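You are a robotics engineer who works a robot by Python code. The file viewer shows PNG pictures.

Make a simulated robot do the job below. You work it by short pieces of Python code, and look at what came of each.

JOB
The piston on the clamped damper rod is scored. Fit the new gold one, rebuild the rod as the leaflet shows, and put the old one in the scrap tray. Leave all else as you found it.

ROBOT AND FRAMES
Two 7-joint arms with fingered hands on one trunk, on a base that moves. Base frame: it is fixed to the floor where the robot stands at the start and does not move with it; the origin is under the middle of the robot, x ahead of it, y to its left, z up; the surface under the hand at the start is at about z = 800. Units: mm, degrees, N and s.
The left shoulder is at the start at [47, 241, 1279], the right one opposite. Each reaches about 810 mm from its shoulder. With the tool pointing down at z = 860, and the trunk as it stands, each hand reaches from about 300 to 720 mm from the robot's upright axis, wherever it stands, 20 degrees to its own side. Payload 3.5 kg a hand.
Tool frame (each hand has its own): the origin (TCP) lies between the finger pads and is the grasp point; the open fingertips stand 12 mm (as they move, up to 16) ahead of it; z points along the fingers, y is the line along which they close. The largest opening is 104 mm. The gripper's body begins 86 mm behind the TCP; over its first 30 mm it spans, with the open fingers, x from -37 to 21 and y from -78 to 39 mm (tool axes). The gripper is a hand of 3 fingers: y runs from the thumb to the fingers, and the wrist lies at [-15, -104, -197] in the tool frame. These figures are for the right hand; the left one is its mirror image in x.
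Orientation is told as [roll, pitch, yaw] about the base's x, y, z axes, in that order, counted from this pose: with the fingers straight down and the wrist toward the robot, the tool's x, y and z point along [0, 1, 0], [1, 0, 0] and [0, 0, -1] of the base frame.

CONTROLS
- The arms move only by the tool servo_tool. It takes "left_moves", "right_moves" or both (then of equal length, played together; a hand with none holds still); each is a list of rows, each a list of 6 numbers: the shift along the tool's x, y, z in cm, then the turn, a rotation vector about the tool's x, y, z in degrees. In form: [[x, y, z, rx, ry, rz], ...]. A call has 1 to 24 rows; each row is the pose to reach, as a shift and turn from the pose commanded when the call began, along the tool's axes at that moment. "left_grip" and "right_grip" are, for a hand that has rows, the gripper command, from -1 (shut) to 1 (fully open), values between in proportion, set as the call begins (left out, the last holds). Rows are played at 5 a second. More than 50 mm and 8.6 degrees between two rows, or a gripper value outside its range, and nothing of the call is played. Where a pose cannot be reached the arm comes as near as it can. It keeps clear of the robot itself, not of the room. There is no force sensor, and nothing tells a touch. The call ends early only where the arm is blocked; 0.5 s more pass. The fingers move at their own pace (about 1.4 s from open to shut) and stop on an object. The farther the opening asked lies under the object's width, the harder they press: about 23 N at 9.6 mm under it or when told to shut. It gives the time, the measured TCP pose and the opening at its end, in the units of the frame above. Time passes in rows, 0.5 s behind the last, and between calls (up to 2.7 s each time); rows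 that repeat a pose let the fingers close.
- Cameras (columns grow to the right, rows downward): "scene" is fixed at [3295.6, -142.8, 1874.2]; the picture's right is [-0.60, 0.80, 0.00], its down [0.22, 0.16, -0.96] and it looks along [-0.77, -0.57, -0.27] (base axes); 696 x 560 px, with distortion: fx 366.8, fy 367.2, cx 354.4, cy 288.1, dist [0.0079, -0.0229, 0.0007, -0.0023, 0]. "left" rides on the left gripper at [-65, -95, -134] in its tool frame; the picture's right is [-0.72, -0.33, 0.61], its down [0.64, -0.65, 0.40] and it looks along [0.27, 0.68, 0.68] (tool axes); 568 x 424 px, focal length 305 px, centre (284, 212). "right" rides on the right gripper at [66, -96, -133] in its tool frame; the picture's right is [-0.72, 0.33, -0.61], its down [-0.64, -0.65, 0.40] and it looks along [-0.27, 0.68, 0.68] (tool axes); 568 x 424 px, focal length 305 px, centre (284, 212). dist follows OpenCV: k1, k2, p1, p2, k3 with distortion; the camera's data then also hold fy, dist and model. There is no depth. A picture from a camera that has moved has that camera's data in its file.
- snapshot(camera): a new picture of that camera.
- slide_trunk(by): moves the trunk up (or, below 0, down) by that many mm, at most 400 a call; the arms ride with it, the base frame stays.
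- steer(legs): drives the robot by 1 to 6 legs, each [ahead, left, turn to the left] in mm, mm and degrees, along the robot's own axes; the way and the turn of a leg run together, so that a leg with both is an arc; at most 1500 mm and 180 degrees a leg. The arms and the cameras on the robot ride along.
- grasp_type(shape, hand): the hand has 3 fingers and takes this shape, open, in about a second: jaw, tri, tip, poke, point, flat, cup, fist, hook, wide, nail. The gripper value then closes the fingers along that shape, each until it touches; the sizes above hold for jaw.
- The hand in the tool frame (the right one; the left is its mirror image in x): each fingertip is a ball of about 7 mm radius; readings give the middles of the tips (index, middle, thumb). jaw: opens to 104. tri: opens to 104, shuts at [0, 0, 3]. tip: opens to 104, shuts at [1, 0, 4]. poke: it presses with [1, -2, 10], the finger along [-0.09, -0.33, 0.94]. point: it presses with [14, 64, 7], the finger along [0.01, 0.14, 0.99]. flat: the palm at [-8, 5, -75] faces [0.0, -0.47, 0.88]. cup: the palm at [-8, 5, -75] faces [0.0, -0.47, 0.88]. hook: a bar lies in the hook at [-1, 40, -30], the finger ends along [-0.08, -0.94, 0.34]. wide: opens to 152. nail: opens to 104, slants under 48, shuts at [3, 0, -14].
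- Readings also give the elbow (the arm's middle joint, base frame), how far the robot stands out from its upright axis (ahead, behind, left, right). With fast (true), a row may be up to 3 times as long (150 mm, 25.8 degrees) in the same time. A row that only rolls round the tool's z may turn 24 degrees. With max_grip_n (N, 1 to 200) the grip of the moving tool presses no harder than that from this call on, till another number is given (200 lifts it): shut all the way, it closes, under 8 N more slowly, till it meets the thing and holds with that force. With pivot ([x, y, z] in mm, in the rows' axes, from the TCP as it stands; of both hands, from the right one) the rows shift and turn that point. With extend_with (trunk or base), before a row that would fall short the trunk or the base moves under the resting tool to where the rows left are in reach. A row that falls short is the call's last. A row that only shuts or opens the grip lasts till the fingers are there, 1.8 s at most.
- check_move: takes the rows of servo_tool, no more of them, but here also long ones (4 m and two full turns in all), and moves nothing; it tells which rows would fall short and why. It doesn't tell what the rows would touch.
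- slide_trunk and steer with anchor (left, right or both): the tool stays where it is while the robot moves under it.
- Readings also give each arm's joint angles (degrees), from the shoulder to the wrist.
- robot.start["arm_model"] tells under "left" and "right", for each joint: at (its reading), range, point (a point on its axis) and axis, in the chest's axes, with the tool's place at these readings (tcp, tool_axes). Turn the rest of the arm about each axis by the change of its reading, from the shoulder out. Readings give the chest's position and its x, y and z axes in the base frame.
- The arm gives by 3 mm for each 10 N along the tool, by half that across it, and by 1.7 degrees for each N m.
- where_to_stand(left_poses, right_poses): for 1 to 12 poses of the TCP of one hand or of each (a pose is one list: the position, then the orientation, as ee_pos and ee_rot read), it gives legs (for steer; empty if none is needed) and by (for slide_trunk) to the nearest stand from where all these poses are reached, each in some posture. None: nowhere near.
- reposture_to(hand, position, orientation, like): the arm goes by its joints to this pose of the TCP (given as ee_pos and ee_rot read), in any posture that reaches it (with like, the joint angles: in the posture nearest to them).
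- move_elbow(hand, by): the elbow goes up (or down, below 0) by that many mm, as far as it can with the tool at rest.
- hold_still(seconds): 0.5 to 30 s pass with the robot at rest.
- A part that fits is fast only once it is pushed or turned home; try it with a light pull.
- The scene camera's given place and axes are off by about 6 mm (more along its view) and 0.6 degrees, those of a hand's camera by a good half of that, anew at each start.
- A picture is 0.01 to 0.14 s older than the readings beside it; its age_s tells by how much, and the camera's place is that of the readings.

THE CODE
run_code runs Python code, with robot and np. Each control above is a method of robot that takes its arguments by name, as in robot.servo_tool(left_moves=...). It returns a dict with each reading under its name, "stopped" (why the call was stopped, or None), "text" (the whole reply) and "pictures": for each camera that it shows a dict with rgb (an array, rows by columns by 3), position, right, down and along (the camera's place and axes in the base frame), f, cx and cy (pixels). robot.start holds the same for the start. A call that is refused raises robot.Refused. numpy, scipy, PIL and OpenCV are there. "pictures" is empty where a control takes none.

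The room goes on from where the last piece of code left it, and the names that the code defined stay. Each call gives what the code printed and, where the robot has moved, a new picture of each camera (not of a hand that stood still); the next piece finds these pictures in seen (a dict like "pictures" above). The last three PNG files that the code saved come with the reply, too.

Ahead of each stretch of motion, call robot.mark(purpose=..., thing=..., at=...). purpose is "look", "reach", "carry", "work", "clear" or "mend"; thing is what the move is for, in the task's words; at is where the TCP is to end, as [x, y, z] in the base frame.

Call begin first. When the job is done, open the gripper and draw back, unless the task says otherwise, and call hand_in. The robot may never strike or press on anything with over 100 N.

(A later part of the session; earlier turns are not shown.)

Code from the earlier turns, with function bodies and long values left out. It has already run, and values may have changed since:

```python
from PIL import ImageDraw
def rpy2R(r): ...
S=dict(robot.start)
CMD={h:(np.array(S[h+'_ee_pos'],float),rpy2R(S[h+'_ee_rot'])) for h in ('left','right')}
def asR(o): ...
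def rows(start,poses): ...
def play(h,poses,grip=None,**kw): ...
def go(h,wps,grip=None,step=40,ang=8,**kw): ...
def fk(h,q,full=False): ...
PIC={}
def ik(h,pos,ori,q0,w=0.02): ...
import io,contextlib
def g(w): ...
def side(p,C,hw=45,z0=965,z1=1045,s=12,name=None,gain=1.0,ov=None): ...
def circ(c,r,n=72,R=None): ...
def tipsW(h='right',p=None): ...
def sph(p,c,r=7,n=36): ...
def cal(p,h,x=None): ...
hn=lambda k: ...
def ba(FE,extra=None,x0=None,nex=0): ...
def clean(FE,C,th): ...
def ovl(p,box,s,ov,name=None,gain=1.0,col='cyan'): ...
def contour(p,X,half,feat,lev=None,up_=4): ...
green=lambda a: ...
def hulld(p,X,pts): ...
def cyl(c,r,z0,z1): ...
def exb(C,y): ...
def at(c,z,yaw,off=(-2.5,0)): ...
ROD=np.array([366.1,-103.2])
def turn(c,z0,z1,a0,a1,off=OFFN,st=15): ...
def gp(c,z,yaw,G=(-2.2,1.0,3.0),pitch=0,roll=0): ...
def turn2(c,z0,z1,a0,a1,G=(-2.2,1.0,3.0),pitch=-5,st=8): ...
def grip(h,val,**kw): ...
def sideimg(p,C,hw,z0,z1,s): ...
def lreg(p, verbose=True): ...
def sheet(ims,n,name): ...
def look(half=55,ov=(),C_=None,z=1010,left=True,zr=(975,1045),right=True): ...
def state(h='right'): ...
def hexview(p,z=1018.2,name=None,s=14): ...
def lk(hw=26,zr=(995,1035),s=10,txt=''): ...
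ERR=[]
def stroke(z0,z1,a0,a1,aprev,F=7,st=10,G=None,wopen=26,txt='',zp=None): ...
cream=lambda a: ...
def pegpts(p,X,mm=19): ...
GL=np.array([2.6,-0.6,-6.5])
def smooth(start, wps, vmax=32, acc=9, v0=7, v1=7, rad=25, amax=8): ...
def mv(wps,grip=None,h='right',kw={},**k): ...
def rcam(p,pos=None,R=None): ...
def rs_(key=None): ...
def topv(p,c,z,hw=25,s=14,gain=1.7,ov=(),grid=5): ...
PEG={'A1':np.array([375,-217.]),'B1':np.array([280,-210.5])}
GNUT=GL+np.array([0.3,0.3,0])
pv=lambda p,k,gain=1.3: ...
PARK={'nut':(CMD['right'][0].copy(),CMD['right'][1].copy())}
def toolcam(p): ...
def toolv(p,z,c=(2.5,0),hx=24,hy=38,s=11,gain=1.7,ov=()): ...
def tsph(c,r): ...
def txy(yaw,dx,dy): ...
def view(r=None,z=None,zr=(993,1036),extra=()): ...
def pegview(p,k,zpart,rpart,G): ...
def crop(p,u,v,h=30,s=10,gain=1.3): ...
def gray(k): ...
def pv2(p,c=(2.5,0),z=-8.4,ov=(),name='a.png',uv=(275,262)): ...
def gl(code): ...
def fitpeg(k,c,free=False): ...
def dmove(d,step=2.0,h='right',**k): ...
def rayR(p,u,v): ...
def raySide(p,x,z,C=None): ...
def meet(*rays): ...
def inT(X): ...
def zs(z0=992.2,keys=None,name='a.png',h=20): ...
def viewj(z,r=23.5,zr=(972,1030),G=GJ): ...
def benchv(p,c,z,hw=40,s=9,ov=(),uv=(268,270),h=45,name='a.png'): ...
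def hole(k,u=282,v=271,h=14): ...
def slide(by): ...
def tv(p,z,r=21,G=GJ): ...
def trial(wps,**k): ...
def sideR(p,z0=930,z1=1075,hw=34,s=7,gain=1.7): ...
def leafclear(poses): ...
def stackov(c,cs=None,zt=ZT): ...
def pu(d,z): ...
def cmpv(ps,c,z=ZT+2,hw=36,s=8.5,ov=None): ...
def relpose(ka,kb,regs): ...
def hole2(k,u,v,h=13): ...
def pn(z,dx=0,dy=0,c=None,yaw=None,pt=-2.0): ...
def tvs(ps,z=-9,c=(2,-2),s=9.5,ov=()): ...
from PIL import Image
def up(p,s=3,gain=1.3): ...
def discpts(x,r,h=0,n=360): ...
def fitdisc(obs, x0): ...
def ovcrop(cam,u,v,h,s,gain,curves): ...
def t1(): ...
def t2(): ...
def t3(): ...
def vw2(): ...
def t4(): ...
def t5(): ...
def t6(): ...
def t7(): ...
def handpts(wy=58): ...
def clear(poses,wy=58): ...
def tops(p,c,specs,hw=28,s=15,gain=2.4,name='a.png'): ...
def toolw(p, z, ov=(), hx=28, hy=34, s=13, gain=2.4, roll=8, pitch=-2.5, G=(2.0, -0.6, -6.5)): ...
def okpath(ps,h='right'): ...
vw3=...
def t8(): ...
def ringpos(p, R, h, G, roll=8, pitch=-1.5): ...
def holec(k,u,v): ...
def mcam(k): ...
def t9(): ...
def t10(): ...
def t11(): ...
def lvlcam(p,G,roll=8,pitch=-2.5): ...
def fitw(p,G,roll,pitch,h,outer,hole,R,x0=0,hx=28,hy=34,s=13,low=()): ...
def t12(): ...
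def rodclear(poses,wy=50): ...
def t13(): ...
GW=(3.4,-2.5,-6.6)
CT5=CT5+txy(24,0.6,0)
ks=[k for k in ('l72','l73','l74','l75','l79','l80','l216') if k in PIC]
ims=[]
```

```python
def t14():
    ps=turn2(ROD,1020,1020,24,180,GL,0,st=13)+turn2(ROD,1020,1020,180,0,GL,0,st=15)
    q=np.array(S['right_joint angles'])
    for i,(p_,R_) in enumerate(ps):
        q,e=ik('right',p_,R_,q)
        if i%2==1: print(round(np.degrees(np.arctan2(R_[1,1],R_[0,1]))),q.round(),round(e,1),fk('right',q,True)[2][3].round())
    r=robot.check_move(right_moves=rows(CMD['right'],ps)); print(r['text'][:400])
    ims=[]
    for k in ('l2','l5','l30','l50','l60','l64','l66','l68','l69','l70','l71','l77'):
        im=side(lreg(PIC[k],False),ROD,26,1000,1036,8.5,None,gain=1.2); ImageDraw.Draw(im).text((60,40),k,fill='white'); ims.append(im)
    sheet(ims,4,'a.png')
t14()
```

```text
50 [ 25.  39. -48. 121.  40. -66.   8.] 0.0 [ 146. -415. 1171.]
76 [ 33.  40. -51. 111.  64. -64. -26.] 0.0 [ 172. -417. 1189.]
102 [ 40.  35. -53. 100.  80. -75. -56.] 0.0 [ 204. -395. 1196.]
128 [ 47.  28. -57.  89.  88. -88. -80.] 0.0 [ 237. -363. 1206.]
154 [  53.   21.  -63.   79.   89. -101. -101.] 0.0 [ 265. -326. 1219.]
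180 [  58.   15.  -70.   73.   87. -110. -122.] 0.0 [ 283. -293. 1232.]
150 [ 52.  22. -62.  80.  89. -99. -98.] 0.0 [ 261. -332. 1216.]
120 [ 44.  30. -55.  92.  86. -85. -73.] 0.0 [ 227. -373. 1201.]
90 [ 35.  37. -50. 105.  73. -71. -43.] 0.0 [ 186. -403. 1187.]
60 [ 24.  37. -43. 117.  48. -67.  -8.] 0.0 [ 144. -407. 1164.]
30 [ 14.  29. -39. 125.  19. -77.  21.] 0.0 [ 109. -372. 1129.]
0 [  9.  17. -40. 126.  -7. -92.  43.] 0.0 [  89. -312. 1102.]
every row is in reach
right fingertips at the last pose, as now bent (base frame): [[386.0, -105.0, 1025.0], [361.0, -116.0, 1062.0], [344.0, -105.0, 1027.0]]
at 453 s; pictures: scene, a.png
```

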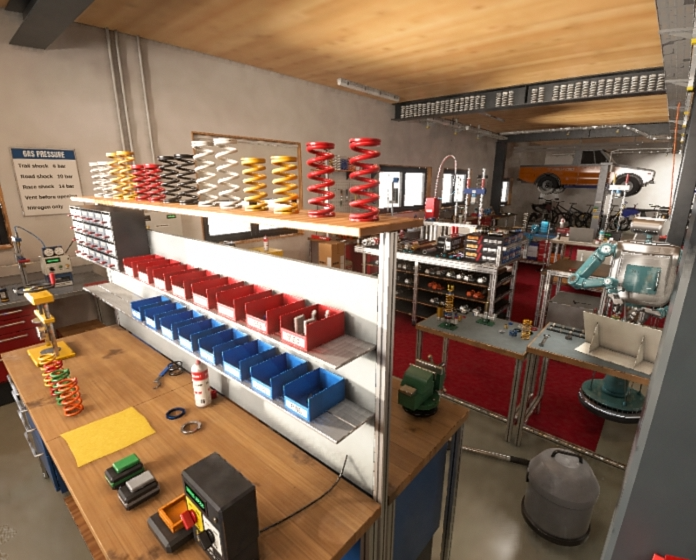

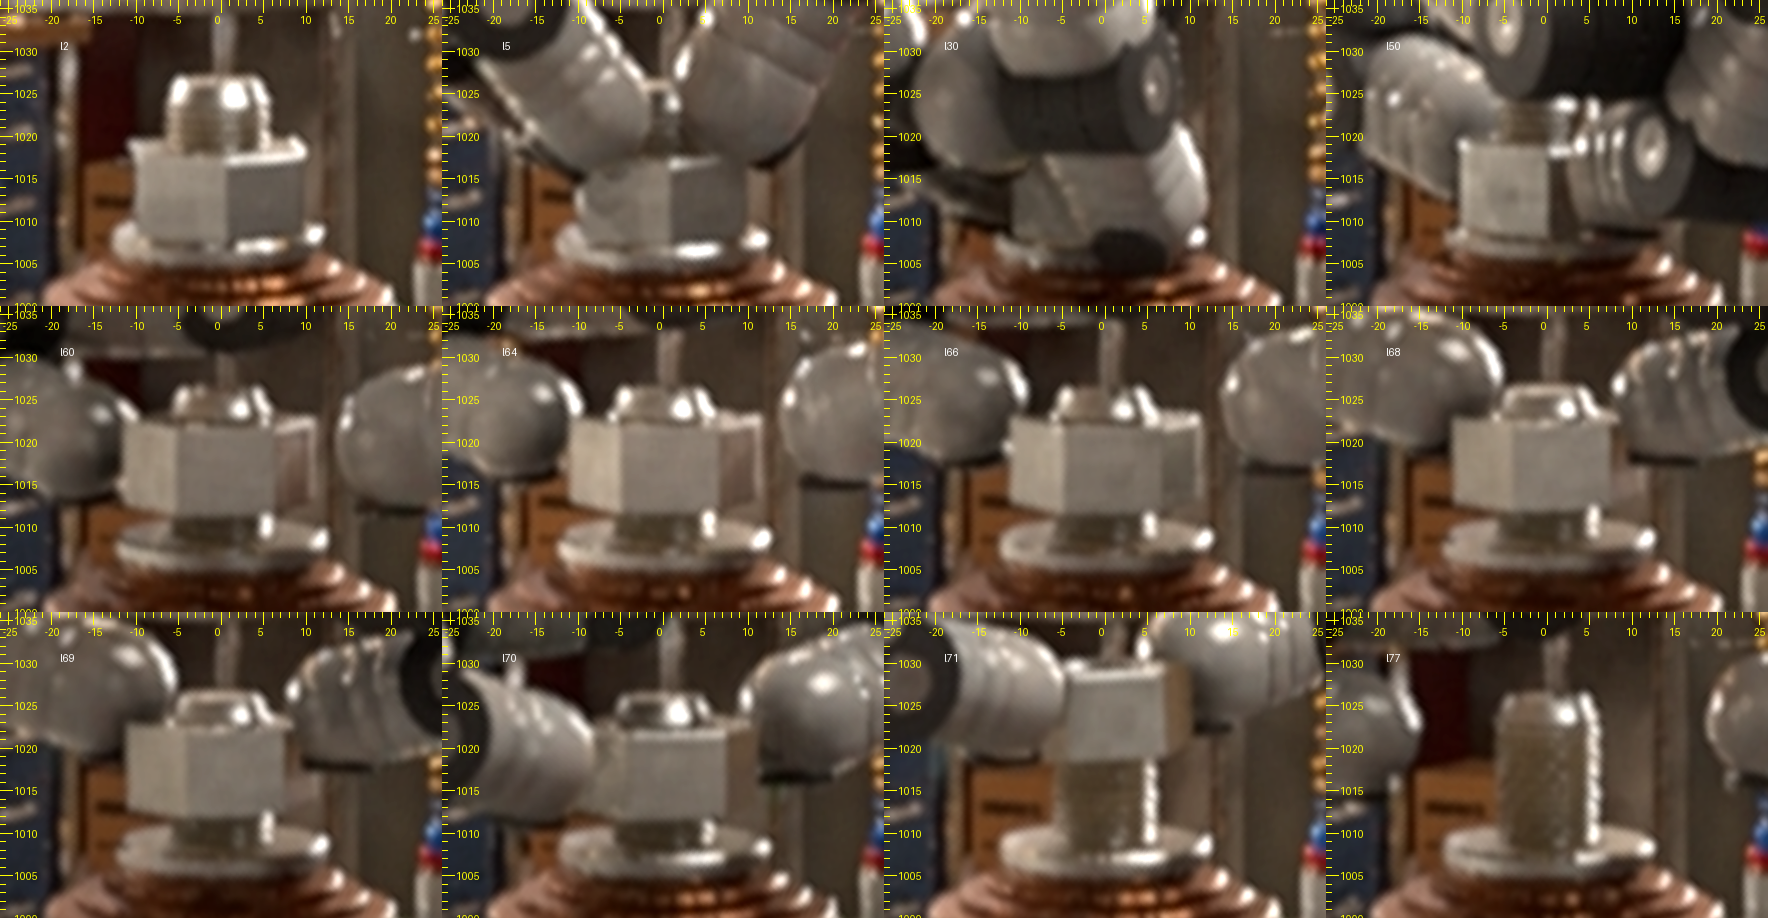

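```python
CN=PEG['A1']+[1.2,0.3]
robot.mark(purpose='reach',thing='nut',at=[377,-216,814])
wps=[gp(CT5,1046,26,GW,-1,3),gp((372,-180),1035,40,GNUT,0,0),gp((374,-212),940,56,GNUT,0,0),gp(CN,865,62,GNUT,0,0),gp(CN,833,62,GNUT,0,0)]
ps=smooth(CMD['right'],wps,vmax=36,acc=9,v0=8,v1=4,rad=22); print(np.round([q[0] for q in ps]),rodclear(ps[2:]),leafclear(ps))
def hexpts(c,af,a0):
    a=np.radians(a0+30+60*np.arange(7)); V=np.c_[np.cos(a),np.sin(a)]*af/np.sqrt(3)
    return np.concatenate([np.linspace(V[i],V[i+1],8) for i in range(6)])+c
if okpath(ps) and rodclear(ps[2:])>4:
    play('right',ps)
    p=rs_(); sheet([toolw(p,-3.3,[((0,0),9.5),((0,0),11)],G=GNUT,pitch=0,roll=0,gain=1.8),crop(p,272,268,h=40,s=10,gain=1.8)],2,'a.png')
```

```text
[[ 369. -102. 1026.]
 [ 369. -111. 1038.]
 [ 371. -136. 1035.]
 [ 373. -169. 1029.]
 [ 375. -190. 1004.]
 [ 376. -201.  972.]
 [ 376. -211.  939.]
 [ 377. -214.  905.]
 [ 377. -216.  874.]
 [ 377. -216.  850.]
 [ 377. -216.  834.]
 [ 377. -216.  826.]] 27.8 {'cam': 221, 'wrist': 186, 'kn': 90, 'body': 129}
rows 12 max dq 14 ik err 0.0 [ 19.  40. -50.  78.  76. -37. -54.] every row is in reach | right fingertips at the last pose, as  {'rod': 24, 'jaws': 23, 'plate': 31, 'stripA': 26, 'stripB': 63, 'nut': 7, 'B1': 66}
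right t 455.4 stop None pos [376.2, -217.5, 824.3] rot [0.1, 0.1, 61.8] w 26.7 q [20.0, 40.7, -53.0, 77.9, 77.0, -35.3, -53.5]
   err [-1.2 -1.4 -2.2] [-0.   0.1 -0.2]
pic r217
at 455 s; pictures: scene, right, a.png
```

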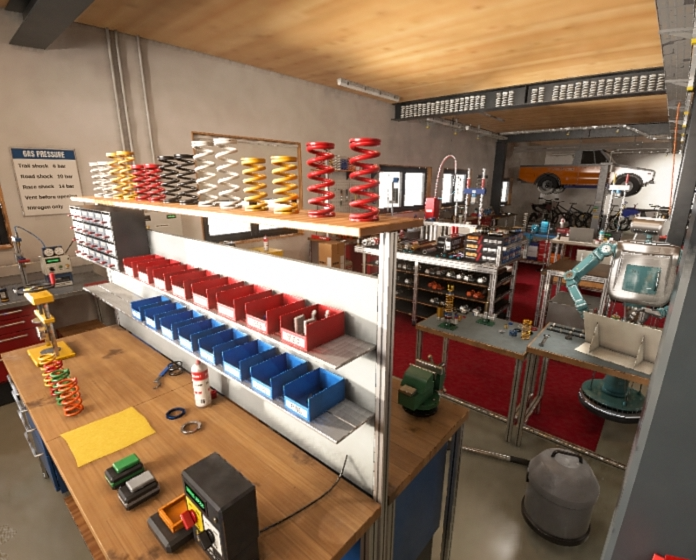

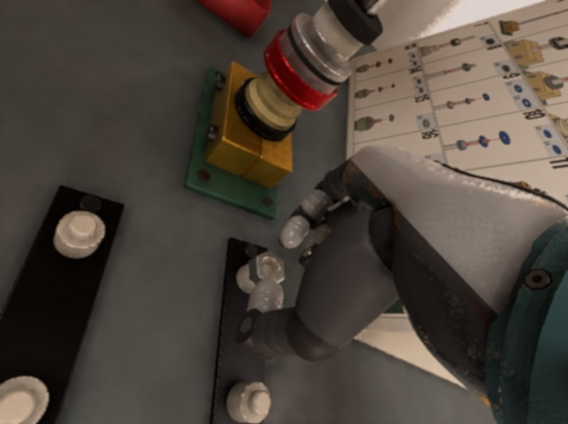

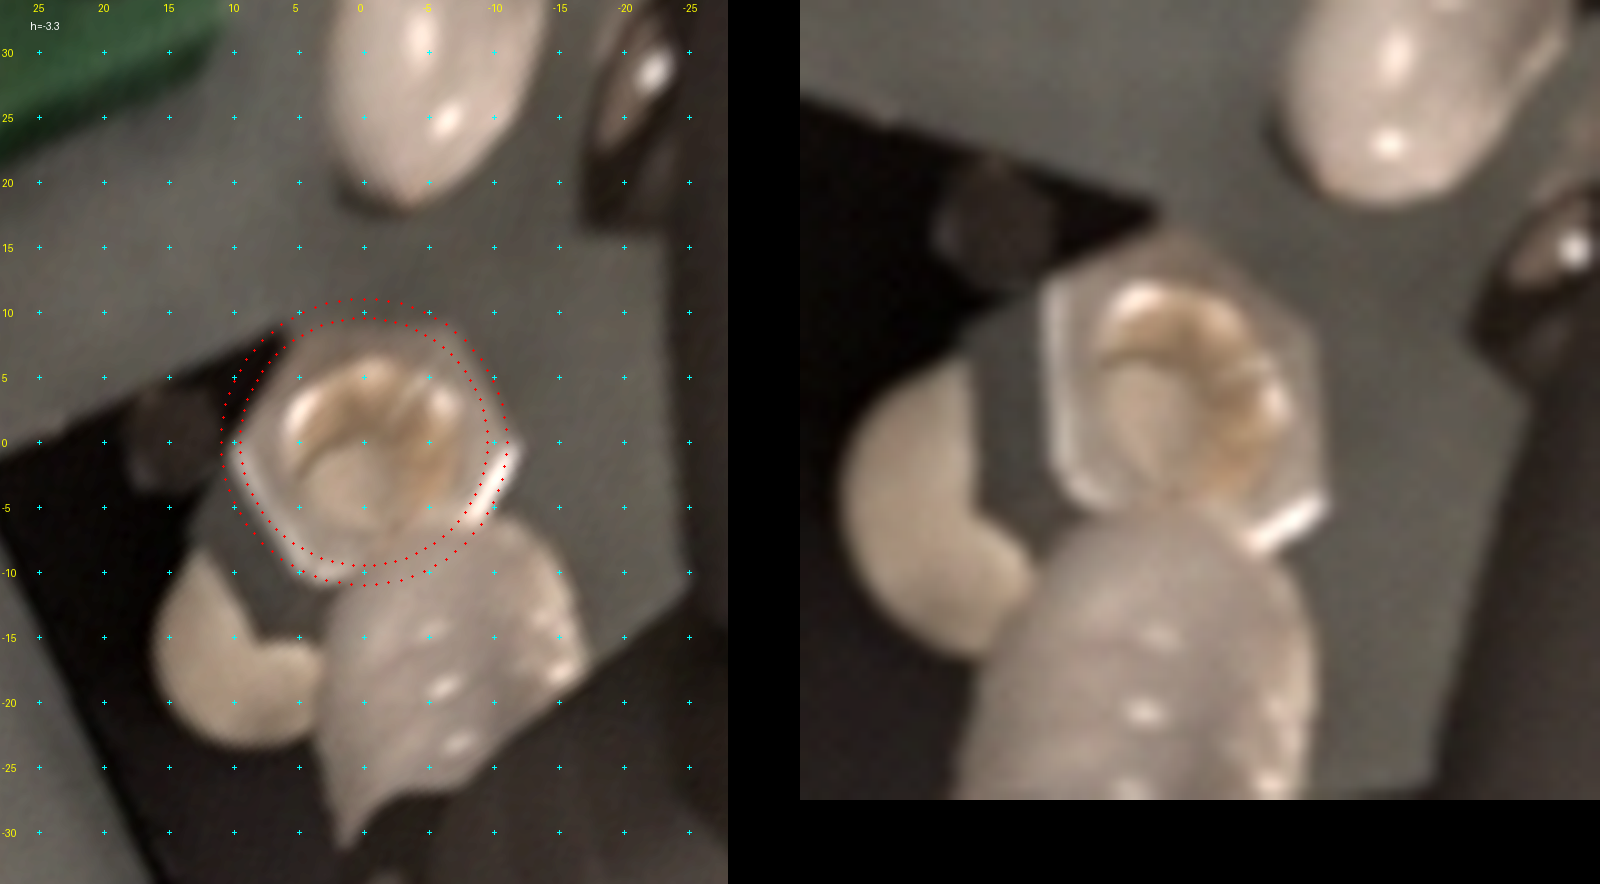

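```python
CN=CN+txy(62,0,-1.0)
go('right',[(*gp(CN,826,62,GNUT,0,0),4,4),(*gp(CN,820.8,62,GNUT,0,0),3,4)])
p0=rs_()
grip('right',-1,max_grip_n=6)
p=rs_(); sheet([toolw(q,10.3,[((0,0),9.5),((0,0),11)],G=GNUT,pitch=0,roll=0,gain=1.8) for q in (p0,p,PIC['r76'])],3,'a.png') if False else sheet([toolw(q,10.3,[((0,0),9.5),((0,0),11)],G=GNUT,pitch=0,roll=0,gain=1.8,hx=24,s=12) for q in (p0,p,PIC['r74'])],3,'a.png')
```

```text
right t 456.6 stop None pos [373.9, -218.5, 812.4] rot [0.0, 0.2, 61.8] w 26.7 q [19.7, 39.5, -52.8, 74.9, 79.0, -34.6, -57.0]
   err [-3.  -1.5 -1.9] [-0.2  0.1 -0.2]
pic r218
right t 457.7 stop None pos [375.8, -217.5, 813.5] rot [0.0, 0.2, 61.8] w 16.2 q [19.8, 39.4, -52.8, 74.9, 78.8, -34.6, -56.8]
   tips [[3.2, 14.5, -13.4], [-7.7, -3.4, -49.9], [3.5, -16.2, -16.2]] [[379.9, -203.2, 826.8], [381.1, -224.0, 863.4], [365.1, -230.1, 829.8]]
pic r219
at 458 s; pictures: scene, right, a.png
```

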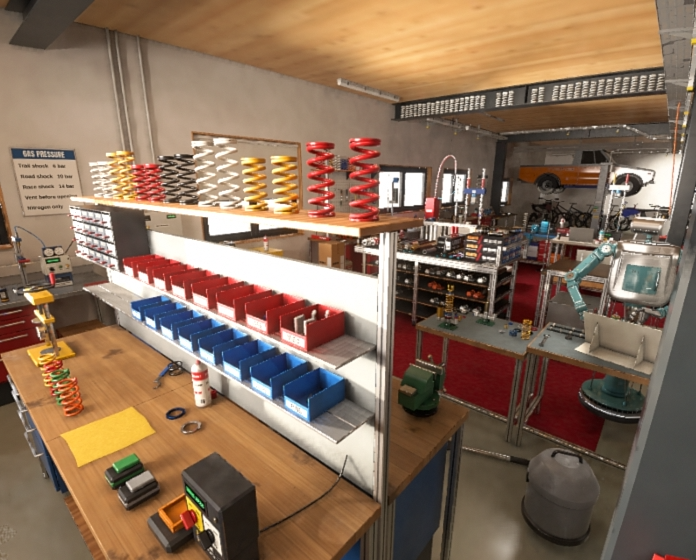

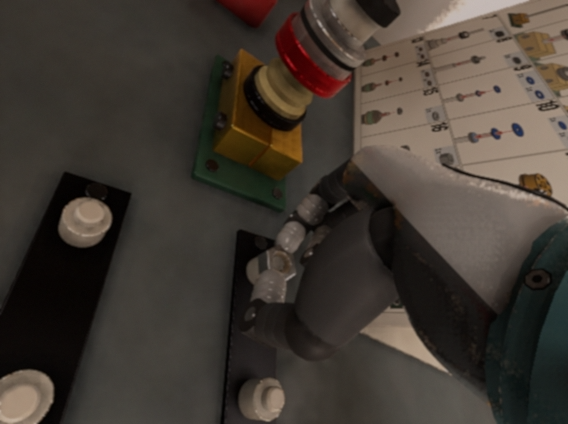

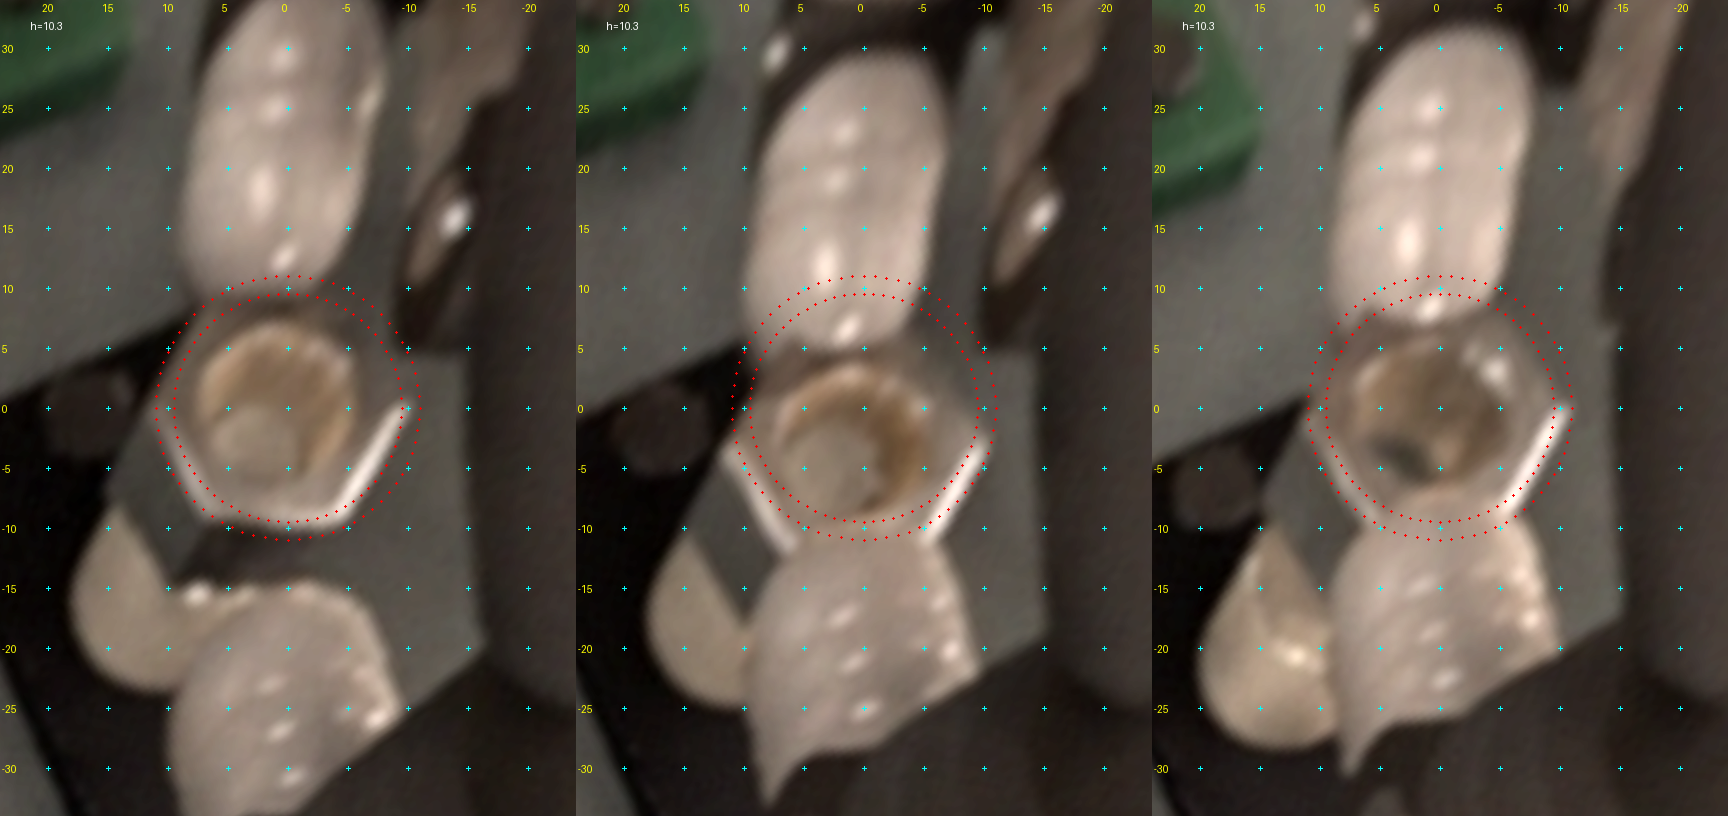

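```python
robot.mark(purpose='carry',thing='nut',at=[369,-104,1024])
go('right',[(*gp(CN,830,62,GNUT,0,0),3.2,4),(*gp(CN,852,62,GNUT,0,0),11,4)])
p=rs_(); sheet([toolw(q,10.0,[((0,0),9.5),((0,0),11)],G=GNUT,pitch=0,roll=0,gain=1.8,hx=24,s=12) for q in (PIC['r219'],p,PIC['r73'])],3,'a.png'); print(S['right_fingertips'])
```

```text
right t 459.2 stop None pos [374.8, -218.9, 843.7] rot [0.0, 0.2, 61.8] w 13.9 q [20.0, 43.5, -52.4, 83.1, 74.7, -36.8, -48.8]
   err [-2.1 -1.9 -1.8] [-0.2  0.1 -0.2]
pic r220
[[2.6, 13.9, -12.8], [-8.3, -4.0, -58.9], [2.9, -15.9, -14.5]]
at 459 s; pictures: scene, right, a.png
```

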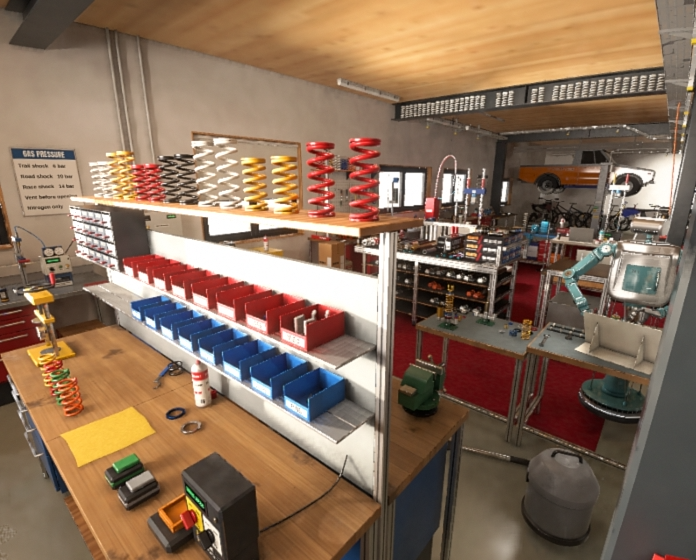

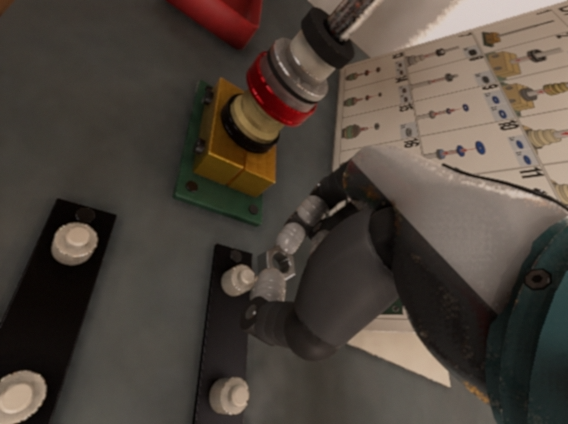

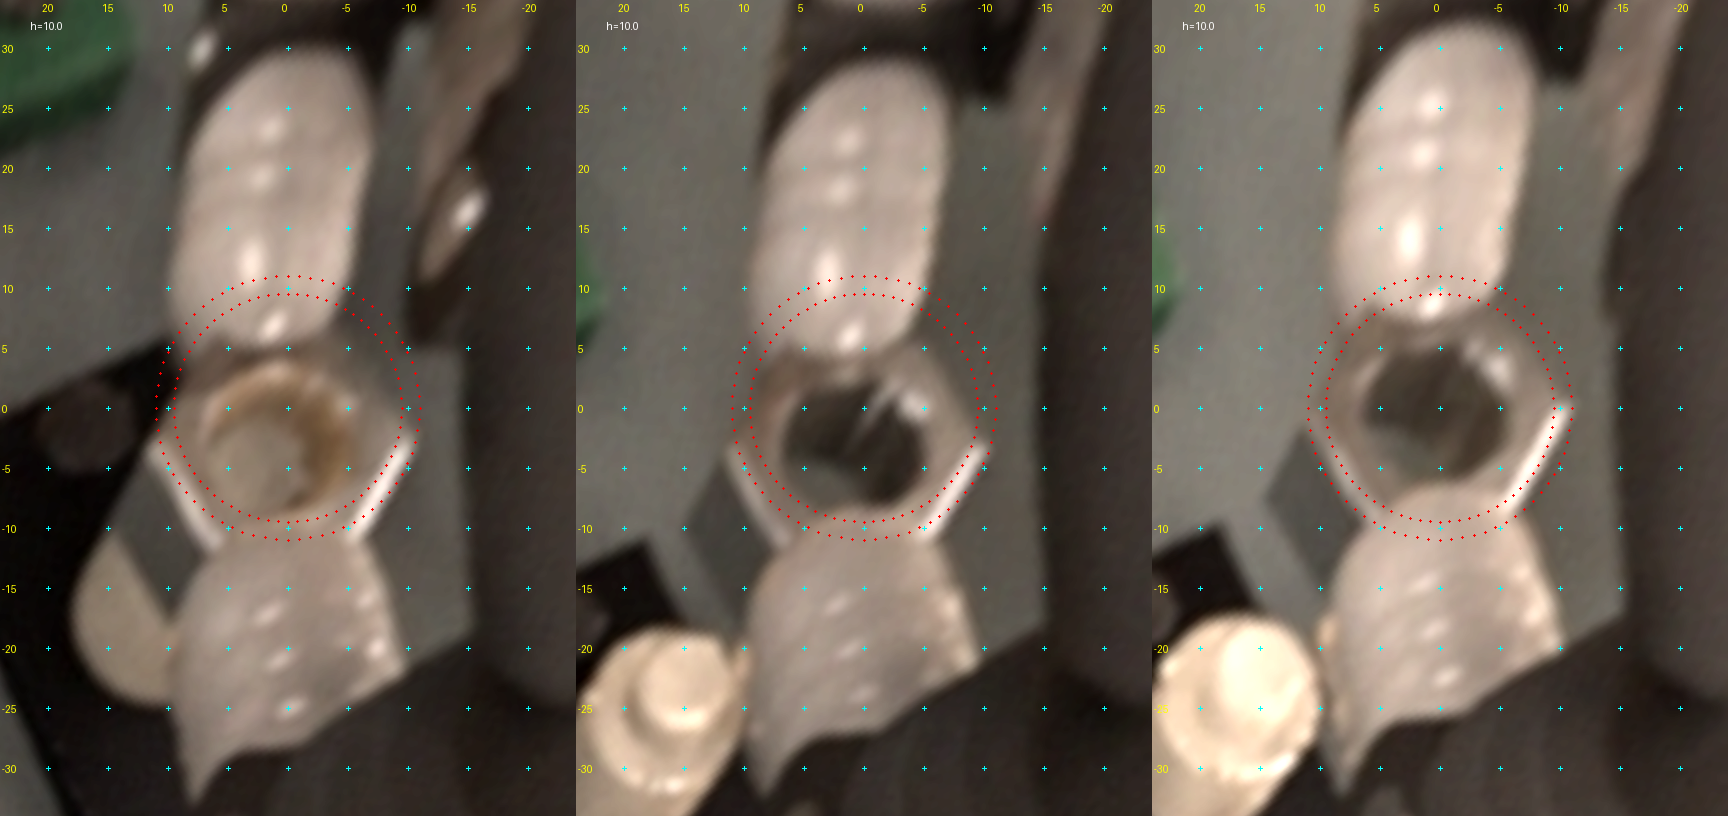

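```python
GN=(3.3,-2.7,-6.5)
CT6=ROD+[1.0,1.0]
wps=[gp((374,-210),950,62,GN,0,0),gp((372,-175),1046,62,GN,0,0),gp(CT6+[0,-4],1046,62,GN,0,0),gp(CT6,1032,62,GN,0,0)]
ps=smooth(CMD['right'],wps,vmax=34,acc=8,v0=10,v1=3,rad=20); print(np.round([q[0] for q in ps]))
if okpath(ps) and rodclear(ps)>5:
    play('right',ps)
    pr,pl=vw3(zr=(1014,1048))
```

```text
[[ 377. -216.  859.]
 [ 377. -214.  881.]
 [ 378. -212.  911.]
 [ 378. -207.  945.]
 [ 377. -197.  977.]
 [ 377. -185. 1009.]
 [ 376. -168. 1037.]
 [ 374. -137. 1040.]
 [ 372. -114. 1040.]
 [ 371. -103. 1032.]
 [ 371. -101. 1026.]]
rows 11 max dq 6 ik err 0.0 [ 32.  41. -52. 118.  53. -64.  -5.] every row is in reach | right fingertips at the last pose, as  {'rod': 15, 'jaws': 41, 'plate': 63, 'stripA': 59, 'stripB': 86, 'nut': 37, 'B1': 81}
right t 461.8 stop None pos [369.6, -101.0, 1023.2] rot [0.0, 0.2, 61.8] w 13.9 q [32.3, 41.7, -53.0, 117.6, 52.3, -62.9, -4.2]
   err [-1.7  0.4 -2.3] [-0.2  0.1 -0.2]
pic r221
   w 13.9
at 462 s; pictures: scene, right, w1.png
```

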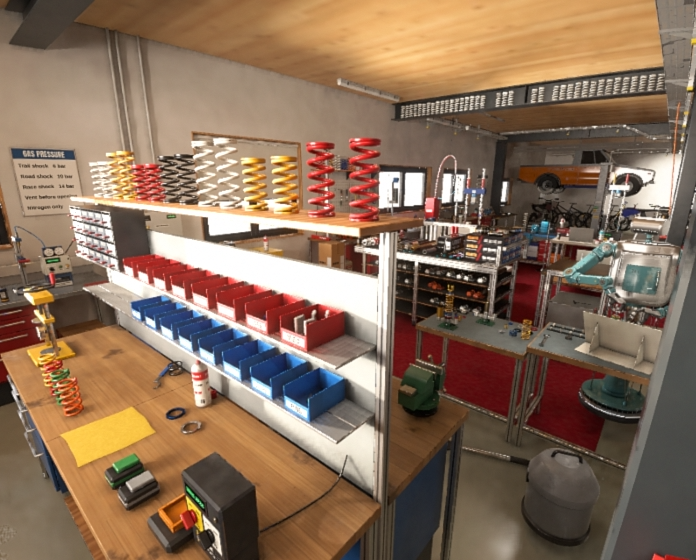

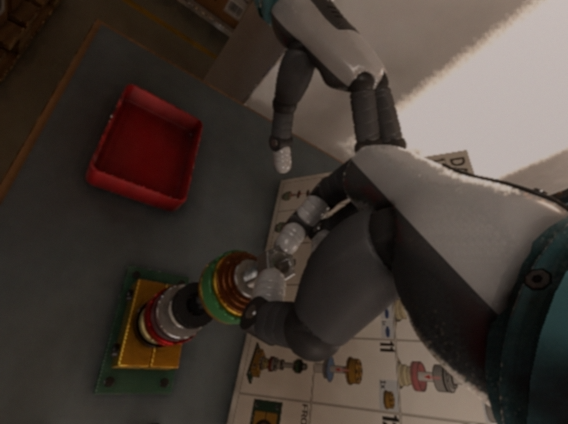

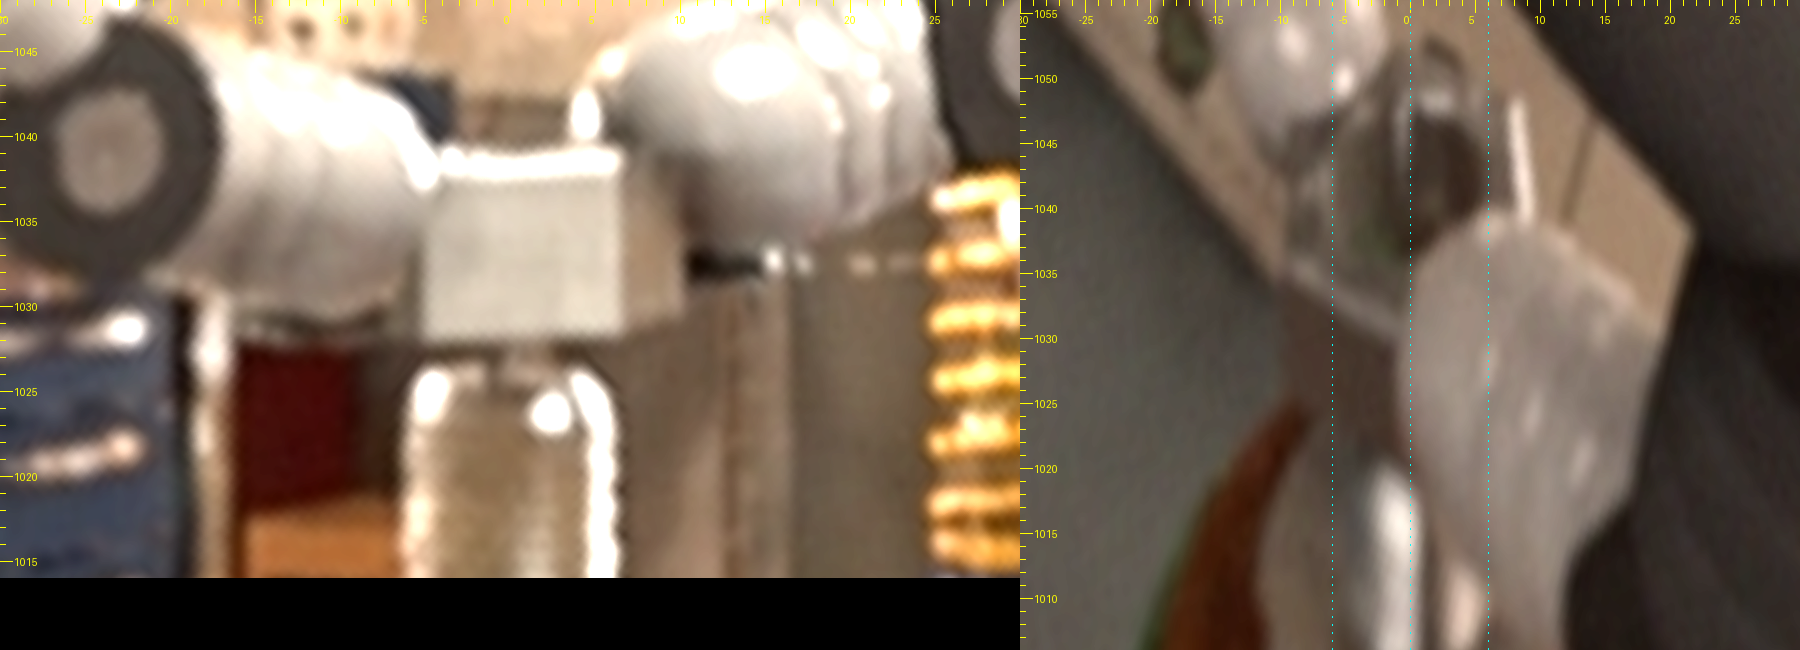

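```python
CT6=CT6+[-0.6,-0.8]
go('right',[(*gp(CT6,1030.5,62,GN,0,0),1.5,6),(*gp(CT6,1025,62,GN,0,0),1.4,6)])
pr,pl=vw3(zr=(1006,1040))
```

```text
right t 463.4 stop None pos [368.7, -102.1, 1017.0] rot [0.0, 0.2, 61.8] w 13.9 q [31.8, 41.7, -53.2, 116.9, 52.0, -62.0, -4.8]
   err [-2.   0.1 -1.5] [-0.2  0.1 -0.2]
pic r222
   w 13.9
at 463 s; pictures: scene, right, w2.png
```

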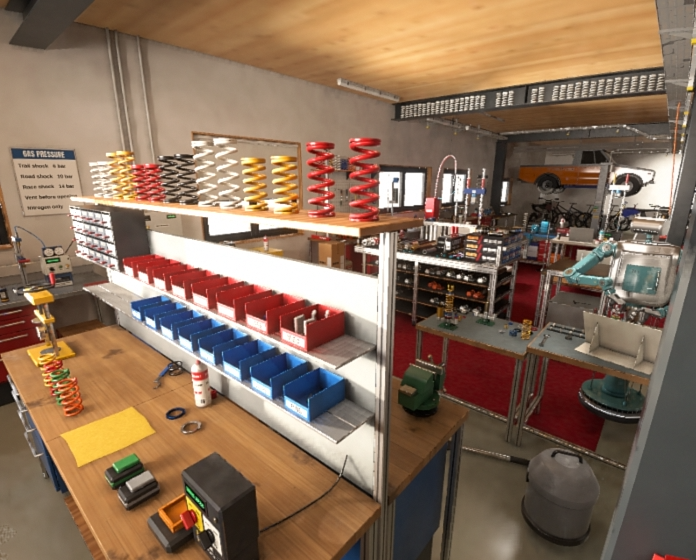

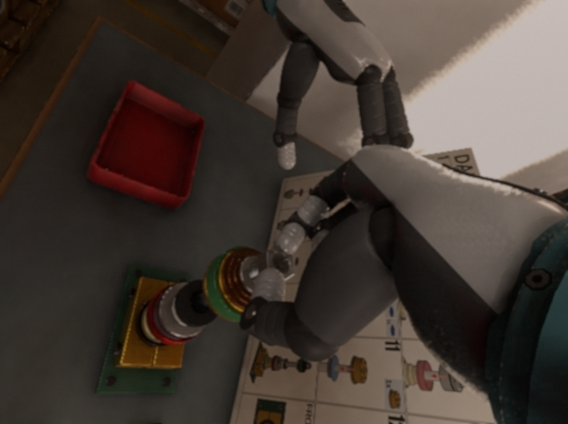

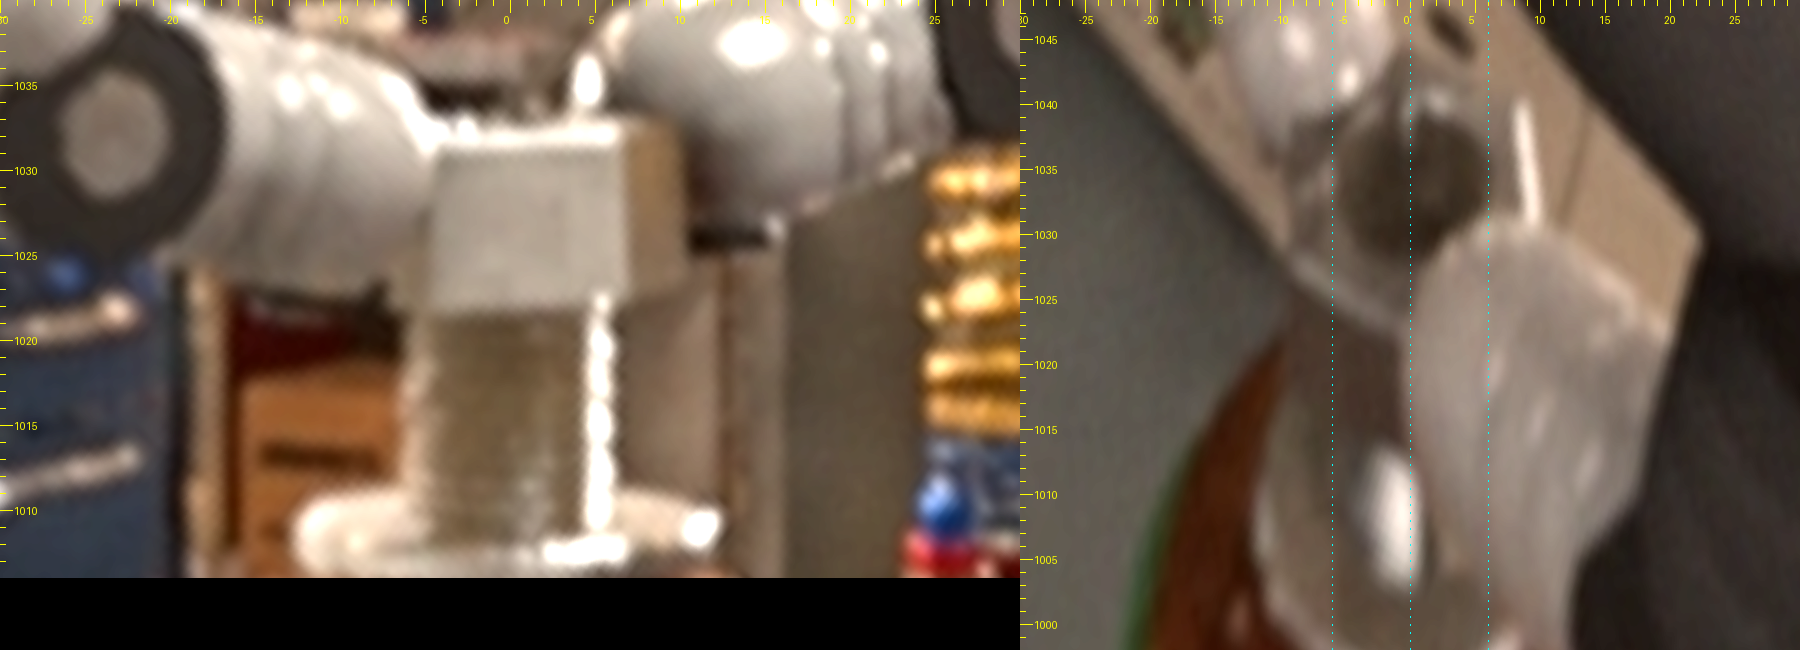

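```python
go('right',[(*gp(CT6,1014.6,62,GN,0,0),2.1,6)])
pr,pl=vw3(zr=(1000,1034))
```

```text
right t 464.6 stop None pos [368.7, -103.3, 1008.0] rot [0.0, 0.1, 61.8] w 14.0 q [30.9, 41.5, -53.6, 115.6, 51.5, -60.4, -5.8]
   err [-2.  -1.1 -0.1] [-0.1  0.  -0.2]
pic r223
   w 14.0
at 465 s; pictures: scene, right, w0.png
```

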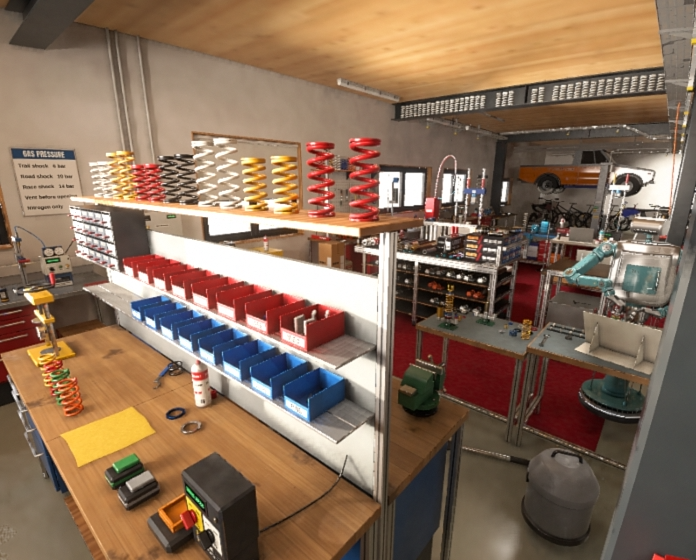

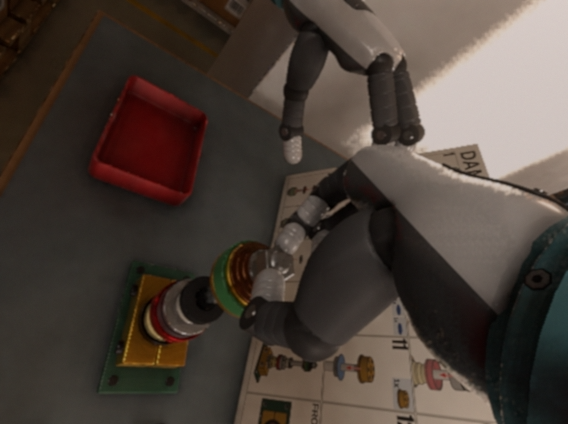

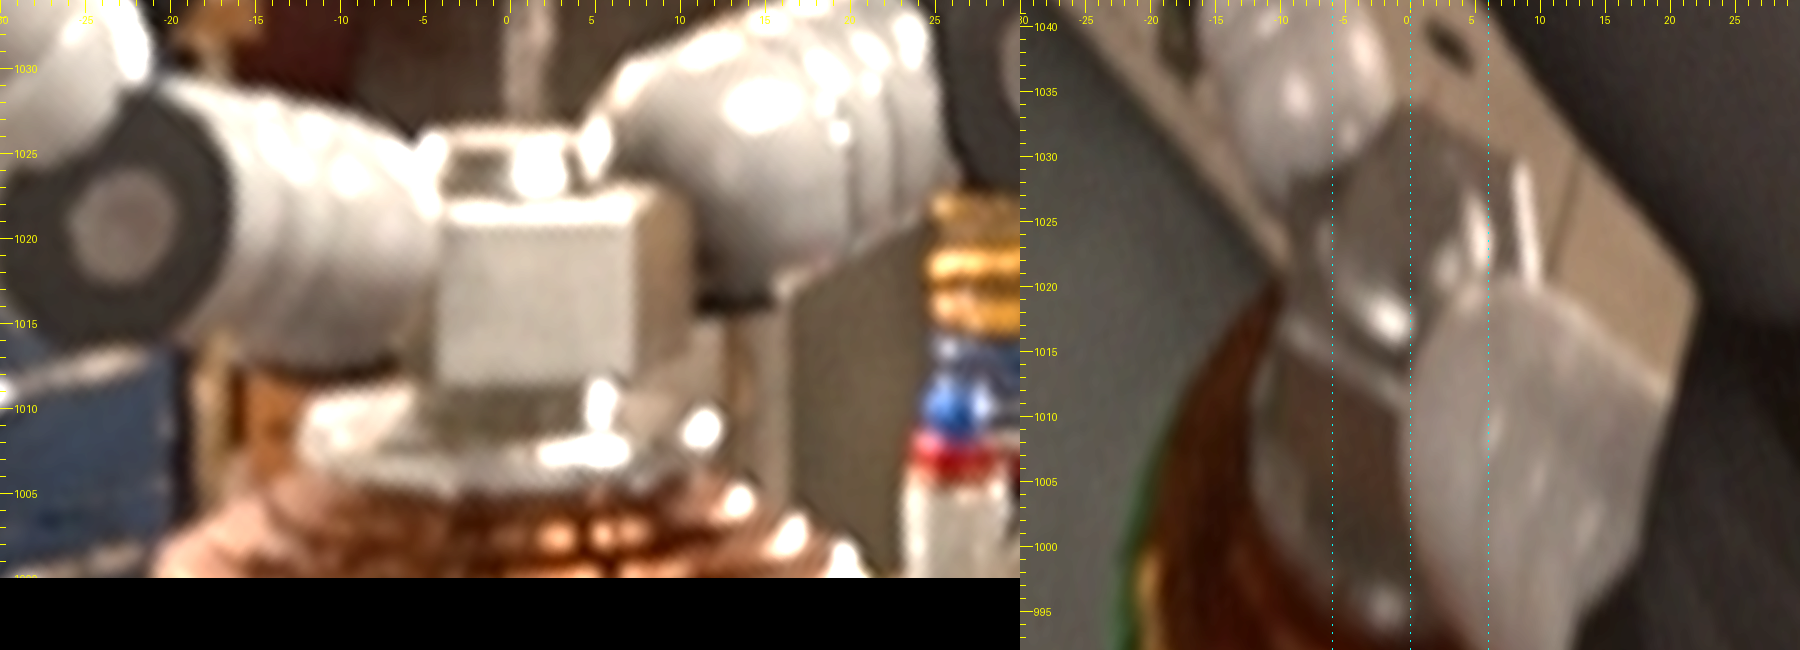

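```python
def cen(y): return ROD+np.array([np.interp(y,[0,62,180],[0.6,0.4,0.0]),np.interp(y,[0,62,180],[1.0,0.2,-0.2])])
def turn3(z0,z1,a0,a1,G,pitch=0,st=10,ease=True):
    n=int(np.ceil(abs(a1-a0)/st)); t=np.arange(1,n+1)/n
    out=[]
    for u in t:
        a=a0+(a1-a0)*u; p_,o=gp(cen(a),z0+(z1-z0)*u,a,G,pitch); out.append((p_,rpy2R(o)))
    return out
robot.mark(purpose='work',thing='nut',at=[369,-105,1003])
play('right',turn3(1014.3,1013.6,62,2,GN,0,st=7.5))
im=lk(txt='after first 60'); im.resize((im.width*2,im.height*2),Image.LANCZOS).save('a.png')
```

```text
right t 467.0 stop None pos [367.7, -105.3, 1006.7] rot [-0.2, 0.0, 1.6] w 14.5 q [15.6, 24.5, -48.6, 124.5, -1.8, -90.7, 51.6]
   err [-1.8  0.1 -0.4] [-0.2 -0.  -0.4]
at 467 s; pictures: scene, right, a.png
```

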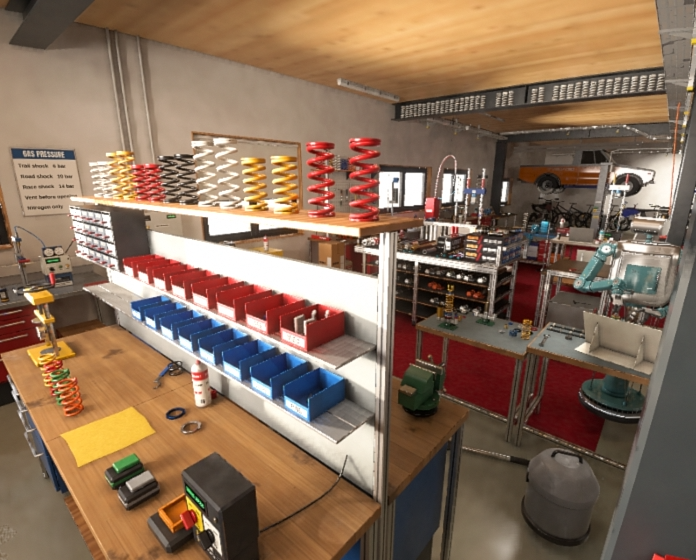

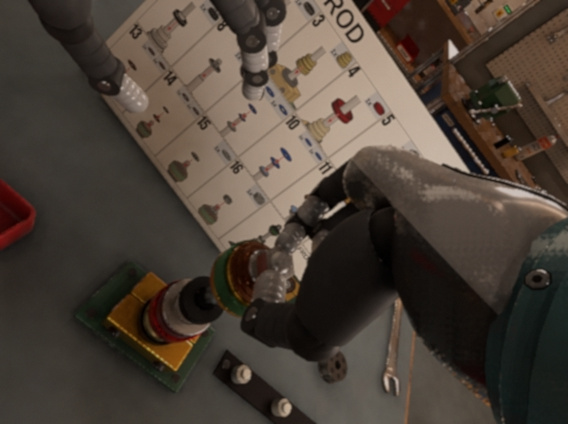

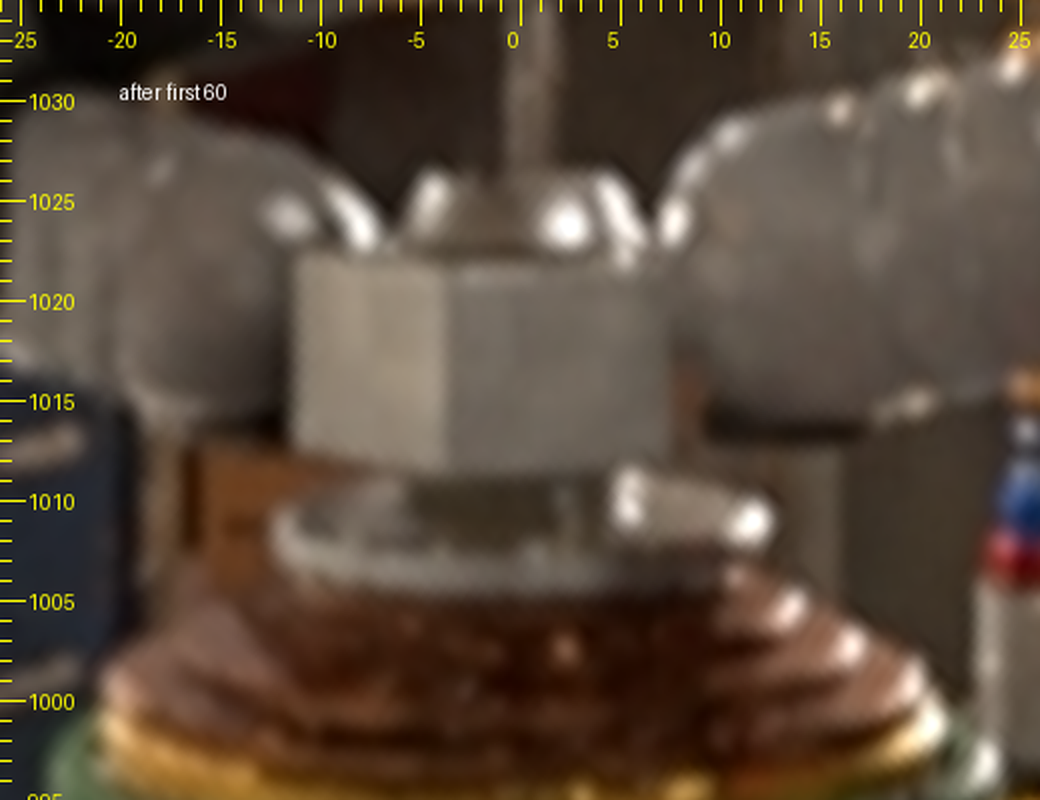

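```python
def stroke3(z0,z1,a0,a1,aprev,zp,F=7,st=10,G=GL,wopen=28,txt='',Gp=None):
    with contextlib.redirect_stdout(io.StringIO()) as f:
        hold=[CMD['right']]*2 if S['right_gripper_width']<23 else []
        play('right',hold+turn3(zp,z0,aprev,a0,G,0,st=20),grip=g(wopen),max_grip_n=200)
        e0=np.array(S['right_ee_pos'])-CMD['right'][0]; tips0=S['right_fingertips']
        im=lk(txt=txt+' open')
        grip('right',-1,max_grip_n=F); w0=S['right_gripper_width']; tips1=S['right_fingertips']
        r=play('right',turn3(z0,z1,a0,a1,G,0,st=st))
        im2=lk(txt=txt+' end')
    e1=np.array(S['right_ee_pos'])-CMD['right'][0]
    print('stroke t',S['clock'],'stop',r['stopped'],'w',w0,S['right_gripper_width'],'err',np.round(e0,1),np.round(e1,1),S['right_ee_rot'])
    print('  tips open',tips0[0],tips0[2],'shut',tips1[0],tips1[2],'end',S['right_fingertips'][0],S['right_fingertips'][2])
    return im,im2
def _t():
    ps=turn3(1013.6,1013.6,2,182,GL,0,st=20)
    r=robot.check_move(right_moves=rows(CMD['right'],ps)); print(r['text'][:300])
_t()
robot.mark(purpose='work',thing='nut',at=[366.1,-103.2,1007])
ia,ib=stroke3(1013.6,1013.0,182,2,2,1013.6,F=6,txt='1')
def two(ims,name='st.png'):
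    W=sum(i.width for i in ims); im=Image.new('RGB',(W,ims[0].height)); x=0
    for i in ims: im.paste(i,(x,0)); x+=i.width
    im.save(name)
two([ia,ib])
```

```text
every row is in reach
right fingertips at the last pose, as now bent (base frame): [[350.0, -106.0, 1019.0], [367.0, -94.0, 1065.0], [380.0, -104.0, 1021.0]]
stroke t 476.2 stop None w 13.3 14.6 err [-2.8 -2.9 -0.9] [ 0.8  0.1 -1.2] [0.6, -0.1, 2.1]
  tips open [1.7, 21.1, -13.4] [0.8, -22.4, -14.7] shut [2.7, 12.0, -13.2] [2.7, -17.5, -15.0] end [3.2, 12.8, -12.2] [1.8, -16.4, -16.0]
at 476 s; pictures: scene, st.png
```

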